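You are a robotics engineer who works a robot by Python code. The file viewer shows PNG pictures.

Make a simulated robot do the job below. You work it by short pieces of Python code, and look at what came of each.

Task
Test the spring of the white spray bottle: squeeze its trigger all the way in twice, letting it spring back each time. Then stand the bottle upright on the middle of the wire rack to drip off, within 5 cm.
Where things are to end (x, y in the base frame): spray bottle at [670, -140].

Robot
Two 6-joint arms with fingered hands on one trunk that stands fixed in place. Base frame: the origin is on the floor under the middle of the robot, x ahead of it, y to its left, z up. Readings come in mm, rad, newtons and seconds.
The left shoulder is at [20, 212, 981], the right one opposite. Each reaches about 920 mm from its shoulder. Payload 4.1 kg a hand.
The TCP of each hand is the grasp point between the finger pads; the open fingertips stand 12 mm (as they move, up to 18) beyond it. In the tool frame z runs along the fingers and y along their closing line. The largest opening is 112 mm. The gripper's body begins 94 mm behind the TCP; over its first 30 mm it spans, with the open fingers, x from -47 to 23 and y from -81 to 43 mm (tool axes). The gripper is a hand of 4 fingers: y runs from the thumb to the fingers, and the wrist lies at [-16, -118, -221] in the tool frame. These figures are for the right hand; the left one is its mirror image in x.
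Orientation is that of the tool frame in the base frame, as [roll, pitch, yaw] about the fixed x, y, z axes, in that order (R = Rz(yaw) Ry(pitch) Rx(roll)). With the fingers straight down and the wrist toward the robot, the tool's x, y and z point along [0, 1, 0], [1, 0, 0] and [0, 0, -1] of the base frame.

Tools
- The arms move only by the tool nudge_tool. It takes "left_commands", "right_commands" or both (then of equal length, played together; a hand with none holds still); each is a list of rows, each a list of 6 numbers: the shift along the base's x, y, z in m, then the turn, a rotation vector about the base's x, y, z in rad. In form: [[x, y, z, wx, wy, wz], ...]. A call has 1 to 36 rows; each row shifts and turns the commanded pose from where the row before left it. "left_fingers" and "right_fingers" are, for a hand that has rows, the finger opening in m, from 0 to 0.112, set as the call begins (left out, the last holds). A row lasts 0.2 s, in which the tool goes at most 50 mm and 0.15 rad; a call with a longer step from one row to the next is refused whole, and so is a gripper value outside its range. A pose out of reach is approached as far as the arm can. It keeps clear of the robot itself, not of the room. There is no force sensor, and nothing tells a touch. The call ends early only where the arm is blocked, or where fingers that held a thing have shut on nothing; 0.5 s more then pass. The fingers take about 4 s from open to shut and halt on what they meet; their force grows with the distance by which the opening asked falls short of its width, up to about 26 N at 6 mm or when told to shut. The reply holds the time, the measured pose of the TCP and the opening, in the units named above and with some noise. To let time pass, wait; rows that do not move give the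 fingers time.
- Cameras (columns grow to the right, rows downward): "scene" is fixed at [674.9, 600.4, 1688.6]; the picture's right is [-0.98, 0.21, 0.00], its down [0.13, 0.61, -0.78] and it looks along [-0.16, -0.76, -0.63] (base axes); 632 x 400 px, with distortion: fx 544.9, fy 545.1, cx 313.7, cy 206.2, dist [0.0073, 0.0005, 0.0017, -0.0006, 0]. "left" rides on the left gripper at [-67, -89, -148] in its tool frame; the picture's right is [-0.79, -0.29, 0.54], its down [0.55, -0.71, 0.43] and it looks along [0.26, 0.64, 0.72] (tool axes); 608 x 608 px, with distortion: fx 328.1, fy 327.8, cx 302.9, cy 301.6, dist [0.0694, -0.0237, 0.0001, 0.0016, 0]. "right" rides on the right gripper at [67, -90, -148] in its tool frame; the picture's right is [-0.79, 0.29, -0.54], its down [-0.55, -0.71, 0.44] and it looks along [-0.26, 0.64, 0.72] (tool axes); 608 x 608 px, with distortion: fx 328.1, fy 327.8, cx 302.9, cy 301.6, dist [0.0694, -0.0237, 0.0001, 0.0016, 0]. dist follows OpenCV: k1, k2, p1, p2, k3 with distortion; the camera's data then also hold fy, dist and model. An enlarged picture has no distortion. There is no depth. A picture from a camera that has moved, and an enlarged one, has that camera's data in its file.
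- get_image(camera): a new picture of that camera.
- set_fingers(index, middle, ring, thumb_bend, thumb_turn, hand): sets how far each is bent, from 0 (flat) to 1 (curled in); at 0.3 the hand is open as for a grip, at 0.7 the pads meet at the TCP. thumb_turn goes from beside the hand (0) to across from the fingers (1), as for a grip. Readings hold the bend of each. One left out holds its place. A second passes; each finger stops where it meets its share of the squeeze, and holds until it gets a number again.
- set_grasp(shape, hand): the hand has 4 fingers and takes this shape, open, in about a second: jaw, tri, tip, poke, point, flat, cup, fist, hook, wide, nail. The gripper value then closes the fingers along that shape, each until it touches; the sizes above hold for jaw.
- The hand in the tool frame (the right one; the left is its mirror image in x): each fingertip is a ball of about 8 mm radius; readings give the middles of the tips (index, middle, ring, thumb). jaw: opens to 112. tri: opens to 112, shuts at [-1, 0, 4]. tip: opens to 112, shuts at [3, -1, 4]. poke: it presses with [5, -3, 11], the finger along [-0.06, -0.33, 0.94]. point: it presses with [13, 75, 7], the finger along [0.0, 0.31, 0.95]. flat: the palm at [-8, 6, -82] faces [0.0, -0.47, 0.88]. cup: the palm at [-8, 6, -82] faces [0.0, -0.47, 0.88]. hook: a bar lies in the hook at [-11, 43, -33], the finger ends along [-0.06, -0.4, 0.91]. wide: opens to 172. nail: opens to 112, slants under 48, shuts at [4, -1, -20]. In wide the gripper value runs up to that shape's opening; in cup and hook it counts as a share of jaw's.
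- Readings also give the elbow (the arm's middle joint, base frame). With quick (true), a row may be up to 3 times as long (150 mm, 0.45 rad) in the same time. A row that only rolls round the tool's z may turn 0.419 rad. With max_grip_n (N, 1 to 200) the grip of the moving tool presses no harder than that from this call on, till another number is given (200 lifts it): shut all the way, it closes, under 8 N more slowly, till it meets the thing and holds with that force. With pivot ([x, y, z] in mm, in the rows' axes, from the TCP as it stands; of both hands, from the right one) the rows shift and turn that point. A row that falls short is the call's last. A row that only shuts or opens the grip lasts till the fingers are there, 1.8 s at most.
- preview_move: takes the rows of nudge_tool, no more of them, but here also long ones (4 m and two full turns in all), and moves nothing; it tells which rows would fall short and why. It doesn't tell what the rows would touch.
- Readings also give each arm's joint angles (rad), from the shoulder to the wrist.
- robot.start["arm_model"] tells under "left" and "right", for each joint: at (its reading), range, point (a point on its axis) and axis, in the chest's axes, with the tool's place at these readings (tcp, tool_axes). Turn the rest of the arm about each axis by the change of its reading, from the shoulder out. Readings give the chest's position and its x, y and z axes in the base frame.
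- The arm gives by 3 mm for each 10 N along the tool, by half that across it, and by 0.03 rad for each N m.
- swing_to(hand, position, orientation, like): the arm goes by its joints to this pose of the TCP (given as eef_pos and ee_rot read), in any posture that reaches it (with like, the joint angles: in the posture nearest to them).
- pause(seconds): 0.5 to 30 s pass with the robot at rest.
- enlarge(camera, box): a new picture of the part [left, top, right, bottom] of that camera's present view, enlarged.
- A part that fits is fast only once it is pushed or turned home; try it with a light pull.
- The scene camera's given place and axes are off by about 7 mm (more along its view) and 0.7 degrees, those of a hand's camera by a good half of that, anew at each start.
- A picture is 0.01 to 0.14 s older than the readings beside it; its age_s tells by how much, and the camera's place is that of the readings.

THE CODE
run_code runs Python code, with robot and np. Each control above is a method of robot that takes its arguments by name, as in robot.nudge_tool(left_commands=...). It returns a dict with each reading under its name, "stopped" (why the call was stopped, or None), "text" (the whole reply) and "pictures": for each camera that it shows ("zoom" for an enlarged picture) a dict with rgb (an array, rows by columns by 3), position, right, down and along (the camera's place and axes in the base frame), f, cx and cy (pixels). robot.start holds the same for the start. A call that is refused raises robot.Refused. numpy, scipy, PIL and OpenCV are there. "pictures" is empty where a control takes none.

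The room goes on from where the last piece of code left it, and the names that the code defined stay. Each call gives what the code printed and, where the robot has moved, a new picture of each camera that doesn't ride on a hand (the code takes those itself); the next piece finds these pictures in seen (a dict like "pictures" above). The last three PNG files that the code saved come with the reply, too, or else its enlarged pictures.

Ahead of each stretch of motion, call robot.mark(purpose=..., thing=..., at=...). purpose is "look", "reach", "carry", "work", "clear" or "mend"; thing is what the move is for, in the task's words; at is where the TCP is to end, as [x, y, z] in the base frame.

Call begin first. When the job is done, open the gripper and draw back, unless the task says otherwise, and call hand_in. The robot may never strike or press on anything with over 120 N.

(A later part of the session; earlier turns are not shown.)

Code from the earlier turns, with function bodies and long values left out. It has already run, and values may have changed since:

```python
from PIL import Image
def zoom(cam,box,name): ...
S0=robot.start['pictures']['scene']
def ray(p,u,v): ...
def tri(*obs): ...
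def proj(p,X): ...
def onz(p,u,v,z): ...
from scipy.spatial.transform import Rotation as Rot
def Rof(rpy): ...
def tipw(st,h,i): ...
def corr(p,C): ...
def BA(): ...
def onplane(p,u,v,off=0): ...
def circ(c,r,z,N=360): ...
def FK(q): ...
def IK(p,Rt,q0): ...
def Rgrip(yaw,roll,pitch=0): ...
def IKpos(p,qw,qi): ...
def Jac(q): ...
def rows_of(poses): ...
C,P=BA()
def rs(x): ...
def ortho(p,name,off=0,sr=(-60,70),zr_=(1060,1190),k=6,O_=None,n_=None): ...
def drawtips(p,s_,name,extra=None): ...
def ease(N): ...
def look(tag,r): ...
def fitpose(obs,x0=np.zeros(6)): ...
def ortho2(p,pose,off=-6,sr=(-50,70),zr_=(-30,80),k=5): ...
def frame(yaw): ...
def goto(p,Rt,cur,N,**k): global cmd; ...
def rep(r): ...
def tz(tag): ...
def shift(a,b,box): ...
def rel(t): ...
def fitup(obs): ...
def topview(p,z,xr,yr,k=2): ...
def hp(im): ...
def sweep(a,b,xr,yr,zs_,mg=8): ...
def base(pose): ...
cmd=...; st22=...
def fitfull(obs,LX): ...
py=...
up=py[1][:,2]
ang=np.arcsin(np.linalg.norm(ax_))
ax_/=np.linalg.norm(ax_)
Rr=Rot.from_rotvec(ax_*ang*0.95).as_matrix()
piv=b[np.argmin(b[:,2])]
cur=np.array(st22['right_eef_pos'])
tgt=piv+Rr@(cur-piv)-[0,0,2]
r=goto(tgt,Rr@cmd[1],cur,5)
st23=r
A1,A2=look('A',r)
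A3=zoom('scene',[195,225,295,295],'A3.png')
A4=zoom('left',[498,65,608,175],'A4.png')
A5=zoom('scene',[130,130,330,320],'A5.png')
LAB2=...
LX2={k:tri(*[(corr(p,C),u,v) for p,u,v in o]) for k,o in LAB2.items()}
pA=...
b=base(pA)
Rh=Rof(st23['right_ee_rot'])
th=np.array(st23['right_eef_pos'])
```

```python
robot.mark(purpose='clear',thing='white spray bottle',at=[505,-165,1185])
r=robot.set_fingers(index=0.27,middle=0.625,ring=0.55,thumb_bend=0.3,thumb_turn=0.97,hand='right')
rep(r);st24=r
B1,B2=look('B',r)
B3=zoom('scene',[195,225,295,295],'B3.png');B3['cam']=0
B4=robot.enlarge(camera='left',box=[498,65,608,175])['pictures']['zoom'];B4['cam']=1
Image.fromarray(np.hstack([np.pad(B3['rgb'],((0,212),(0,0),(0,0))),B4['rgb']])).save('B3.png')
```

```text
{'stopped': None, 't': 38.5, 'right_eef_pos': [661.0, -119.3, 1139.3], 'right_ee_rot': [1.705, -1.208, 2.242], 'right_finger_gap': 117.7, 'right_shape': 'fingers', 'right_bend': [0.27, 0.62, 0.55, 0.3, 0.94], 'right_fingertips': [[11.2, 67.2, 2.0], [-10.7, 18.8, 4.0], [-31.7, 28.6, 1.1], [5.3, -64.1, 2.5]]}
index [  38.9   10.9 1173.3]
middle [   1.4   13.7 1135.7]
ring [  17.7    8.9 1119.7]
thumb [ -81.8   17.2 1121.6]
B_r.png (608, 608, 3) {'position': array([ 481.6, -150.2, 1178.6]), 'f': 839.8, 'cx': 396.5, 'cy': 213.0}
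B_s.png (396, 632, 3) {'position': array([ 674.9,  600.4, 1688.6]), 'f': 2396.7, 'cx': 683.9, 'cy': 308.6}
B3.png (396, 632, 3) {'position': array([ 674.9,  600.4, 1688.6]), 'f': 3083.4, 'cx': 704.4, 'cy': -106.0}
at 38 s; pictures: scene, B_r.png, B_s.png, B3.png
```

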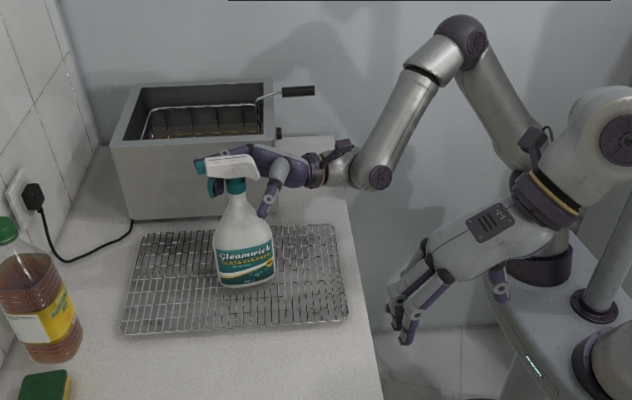

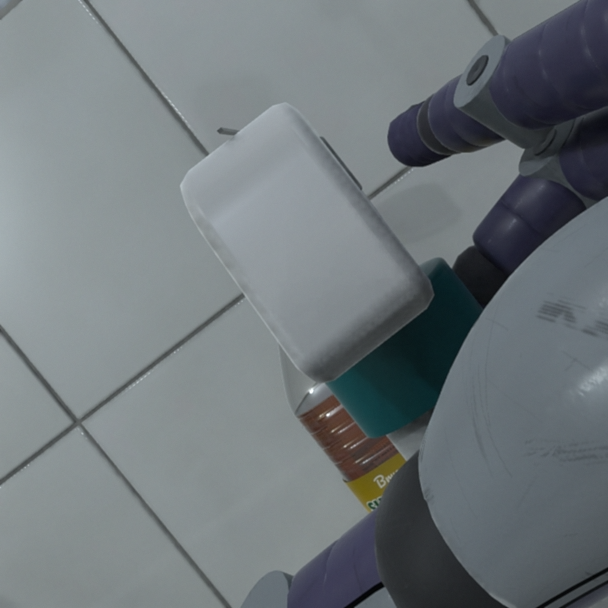

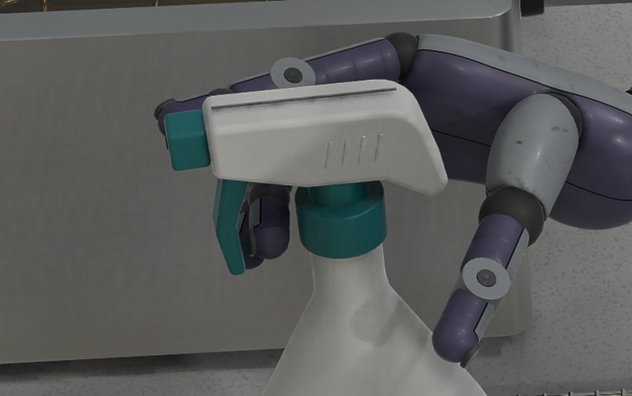

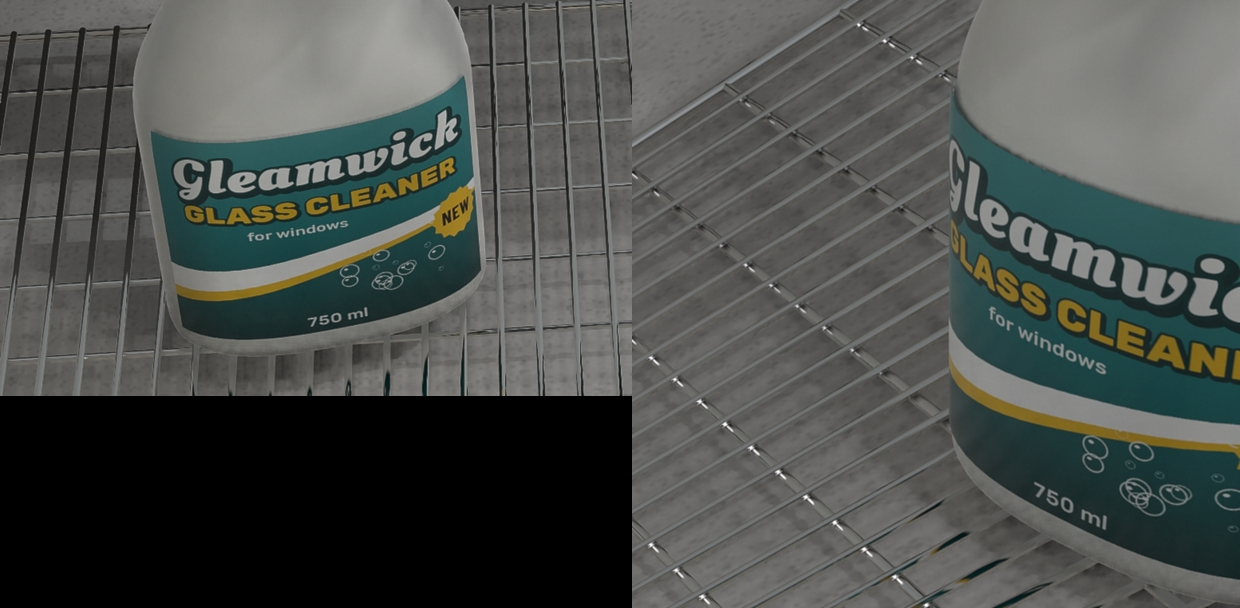

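```python
LAB3={'zero':[(B3,336,317),(B4,1067-632,506)],'bub':[(B3,436,252),(B4,1229-632,499)],'f':[(B3,250,237),(B4,993-632,312)],'bub2':[(B3,349,271),(B4,1095-632,447)]}
LX3={k:tri(*[(corr(p,C),u,v) for p,u,v in o]) for k,o in LAB3.items()}
pB=fitfull([('seamr',B2,397,88),('seamf',B2,212,107),('seamr',B1,219,130),('rib1tL',B2,379,134),('rib4tL',B2,329,142)],LX3)
print(base(pB).mean(0).round(1))
cur=np.array(st24['right_eef_pos'])
from scipy.interpolate import PchipInterpolator
W=np.array([[0,0,0],[1,-14,1],[-3,-28,2],[-25,-38,5],[-70,-43,17],[-155,-45,45]],float)
f=PchipInterpolator([0,2.2,3.8,5.5,7.5,12],W,axis=0);D=f(np.arange(13))
for d in D: print(d.round(),[(pB[1].T@(tipw(st24,'right',i)+d-pB[0])).round().tolist() for i in range(4)])
rows=[[float(v) for v in d/1000]+[0,0,0] for d in np.diff(D,axis=0)]
pr=robot.preview_move(right_commands=rows)['text'];print(pr)
if pr.startswith('every row'):
    robot.mark(purpose='clear',thing='white spray bottle',at=[float(v) for v in cur+D[-1]])
    r=robot.nudge_tool(right_commands=rows);rep(r);st25=r
    E1=zoom('scene',[130,130,330,320],'E1.png');E1['cam']=0
    E3=zoom('scene',[195,225,295,295],'E3.png');E3['cam']=0
    g=robot.get_image(camera='right')['pictures']['right'];g['cam']=2;Image.fromarray(g['rgb']).save('Er.png')
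```

```text
[ 653.1 -129.  1129. ] [ 0.1  0.2 31.4] 0.9
[ 654.4 -128.5  930. ]
[0. 0. 0.] [[52.0, -30.0, 45.0], [26.0, -3.0, 7.0], [35.0, -18.0, -9.0], [-33.0, 55.0, -8.0]]
[ 1. -6.  0.] [[52.0, -36.0, 45.0], [26.0, -9.0, 7.0], [35.0, -24.0, -9.0], [-33.0, 49.0, -7.0]]
[  1. -13.   1.] [[52.0, -43.0, 46.0], [26.0, -16.0, 8.0], [35.0, -30.0, -8.0], [-33.0, 43.0, -7.0]]
[ -0. -21.   1.] [[51.0, -52.0, 46.0], [25.0, -24.0, 8.0], [34.0, -39.0, -8.0], [-34.0, 34.0, -6.0]]
[ -4. -29.   2.] [[46.0, -60.0, 47.0], [21.0, -33.0, 9.0], [30.0, -47.0, -7.0], [-38.0, 26.0, -5.0]]
[-17. -36.   4.] [[34.0, -66.0, 48.0], [8.0, -39.0, 11.0], [17.0, -53.0, -5.0], [-51.0, 20.0, -4.0]]
[-35. -40.   7.] [[16.0, -69.0, 52.0], [-10.0, -42.0, 14.0], [-1.0, -56.0, -2.0], [-69.0, 17.0, -1.0]]
[-59. -42.  14.] [[-8.0, -71.0, 58.0], [-34.0, -44.0, 20.0], [-25.0, -58.0, 4.0], [-93.0, 15.0, 6.0]]
[-80. -43.  20.] [[-30.0, -71.0, 64.0], [-56.0, -44.0, 27.0], [-47.0, -59.0, 11.0], [-115.0, 14.0, 12.0]]
[-100.  -44.   26.] [[-50.0, -71.0, 71.0], [-76.0, -44.0, 33.0], [-67.0, -59.0, 17.0], [-135.0, 14.0, 18.0]]
[-120.  -45.   32.] [[-70.0, -71.0, 77.0], [-95.0, -44.0, 39.0], [-86.0, -59.0, 23.0], [-155.0, 14.0, 24.0]]
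[-138.  -45.   39.] [[-88.0, -71.0, 83.0], [-114.0, -44.0, 45.0], [-105.0, -58.0, 29.0], [-173.0, 15.0, 31.0]]
[-155.  -45.   45.] [[-105.0, -71.0, 89.0], [-131.0, -43.0, 51.0], [-122.0, -58.0, 35.0], [-190.0, 15.0, 37.0]]
every row is in reach
right fingertips at the last pose, as now bent (base frame): [[551.0, -203.0, 1220.0], [524.0, -176.0, 1181.0], [533.0, -191.0, 1166.0], [462.0, -120.0, 1167.0]]
{'stopped': None, 't': 41.3, 'right_eef_pos': [506.2, -163.8, 1183.4], 'right_ee_rot': [1.704, -1.207, 2.242], 'right_finger_gap': 117.8, 'right_shape': 'fingers', 'right_bend': [0.27, 0.62, 0.55, 0.33, 0.94], 'right_fingertips': [[11.2, 67.2, 2.0], [-10.7, 18.8, 4.0], [-31.7, 28.6, 1.1], [5.3, -64.1, 2.5]]}
index [ -50.2 -123.4 1217.5]
middle [ -87.6 -120.6 1179.8]
ring [ -71.3 -125.4 1163.8]
thumb [-170.8 -116.9 1165.6]
E1.png (396, 632, 3) {'position': array([ 674.9,  600.4, 1688.6]), 'f': 1135.8, 'cx': 490.1, 'cy': 158.9}
E3.png (396, 632, 3) {'position': array([ 674.9,  600.4, 1688.6]), 'f': 3083.4, 'cx': 704.4, 'cy': -106.0}
at 41 s; pictures: scene, E1.png, E3.png, Er.png
```

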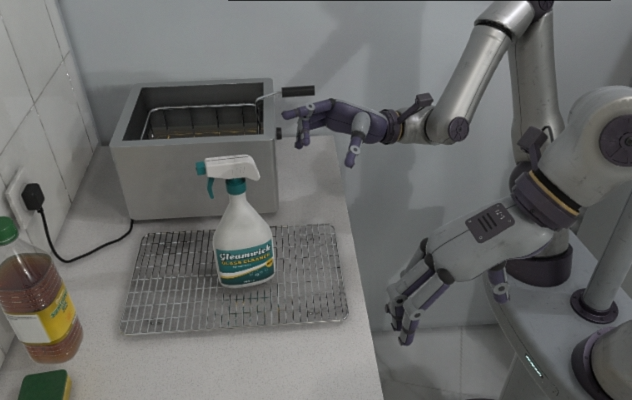

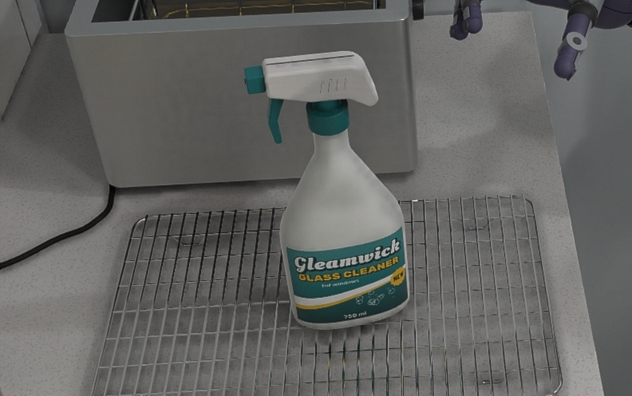

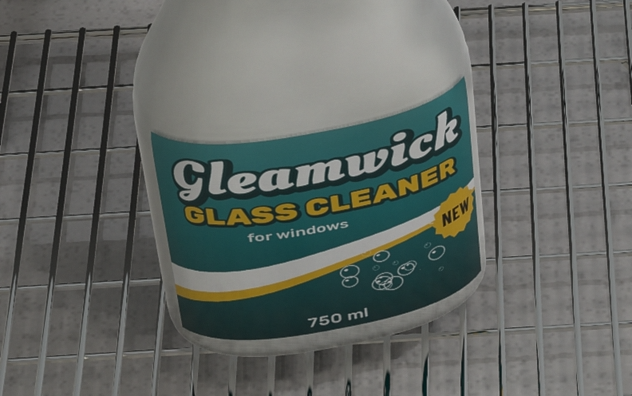

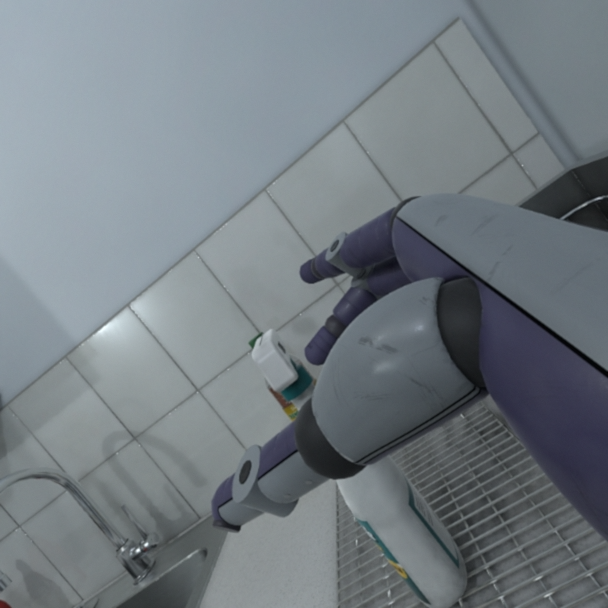

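```python
g=robot.get_image(camera='scene')['pictures']['scene']
df=np.clip(np.abs(g['rgb'].astype(int)-S0['rgb'].astype(int))*4,0,255).astype(np.uint8)
Image.fromarray(np.hstack([g['rgb'],df])).save('diff.png')
print(np.linalg.norm(base(pB).mean(0)[:2]-[670,-140]))
```

```text
19.419177967629768
at 41 s; pictures: diff.png
```

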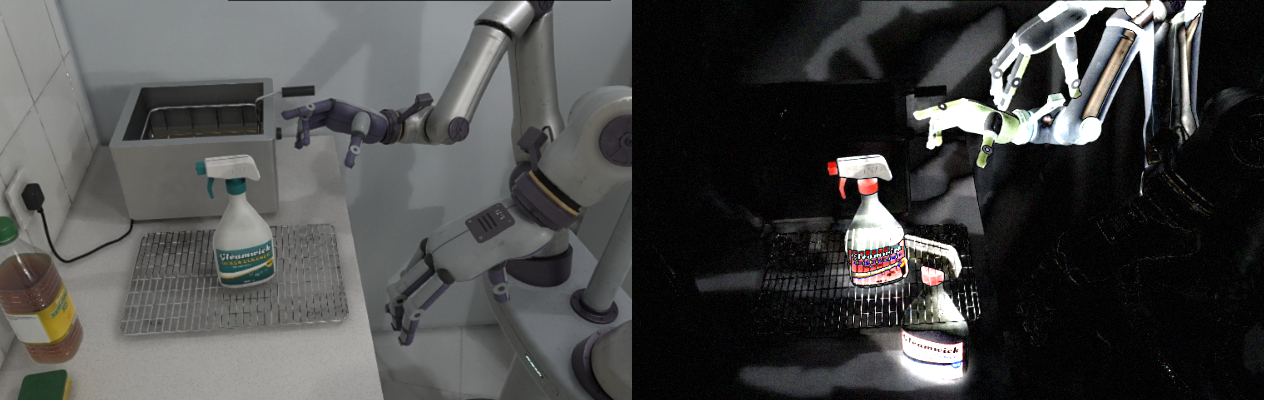

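Request:
hand_in()

```text
Handed in.
```

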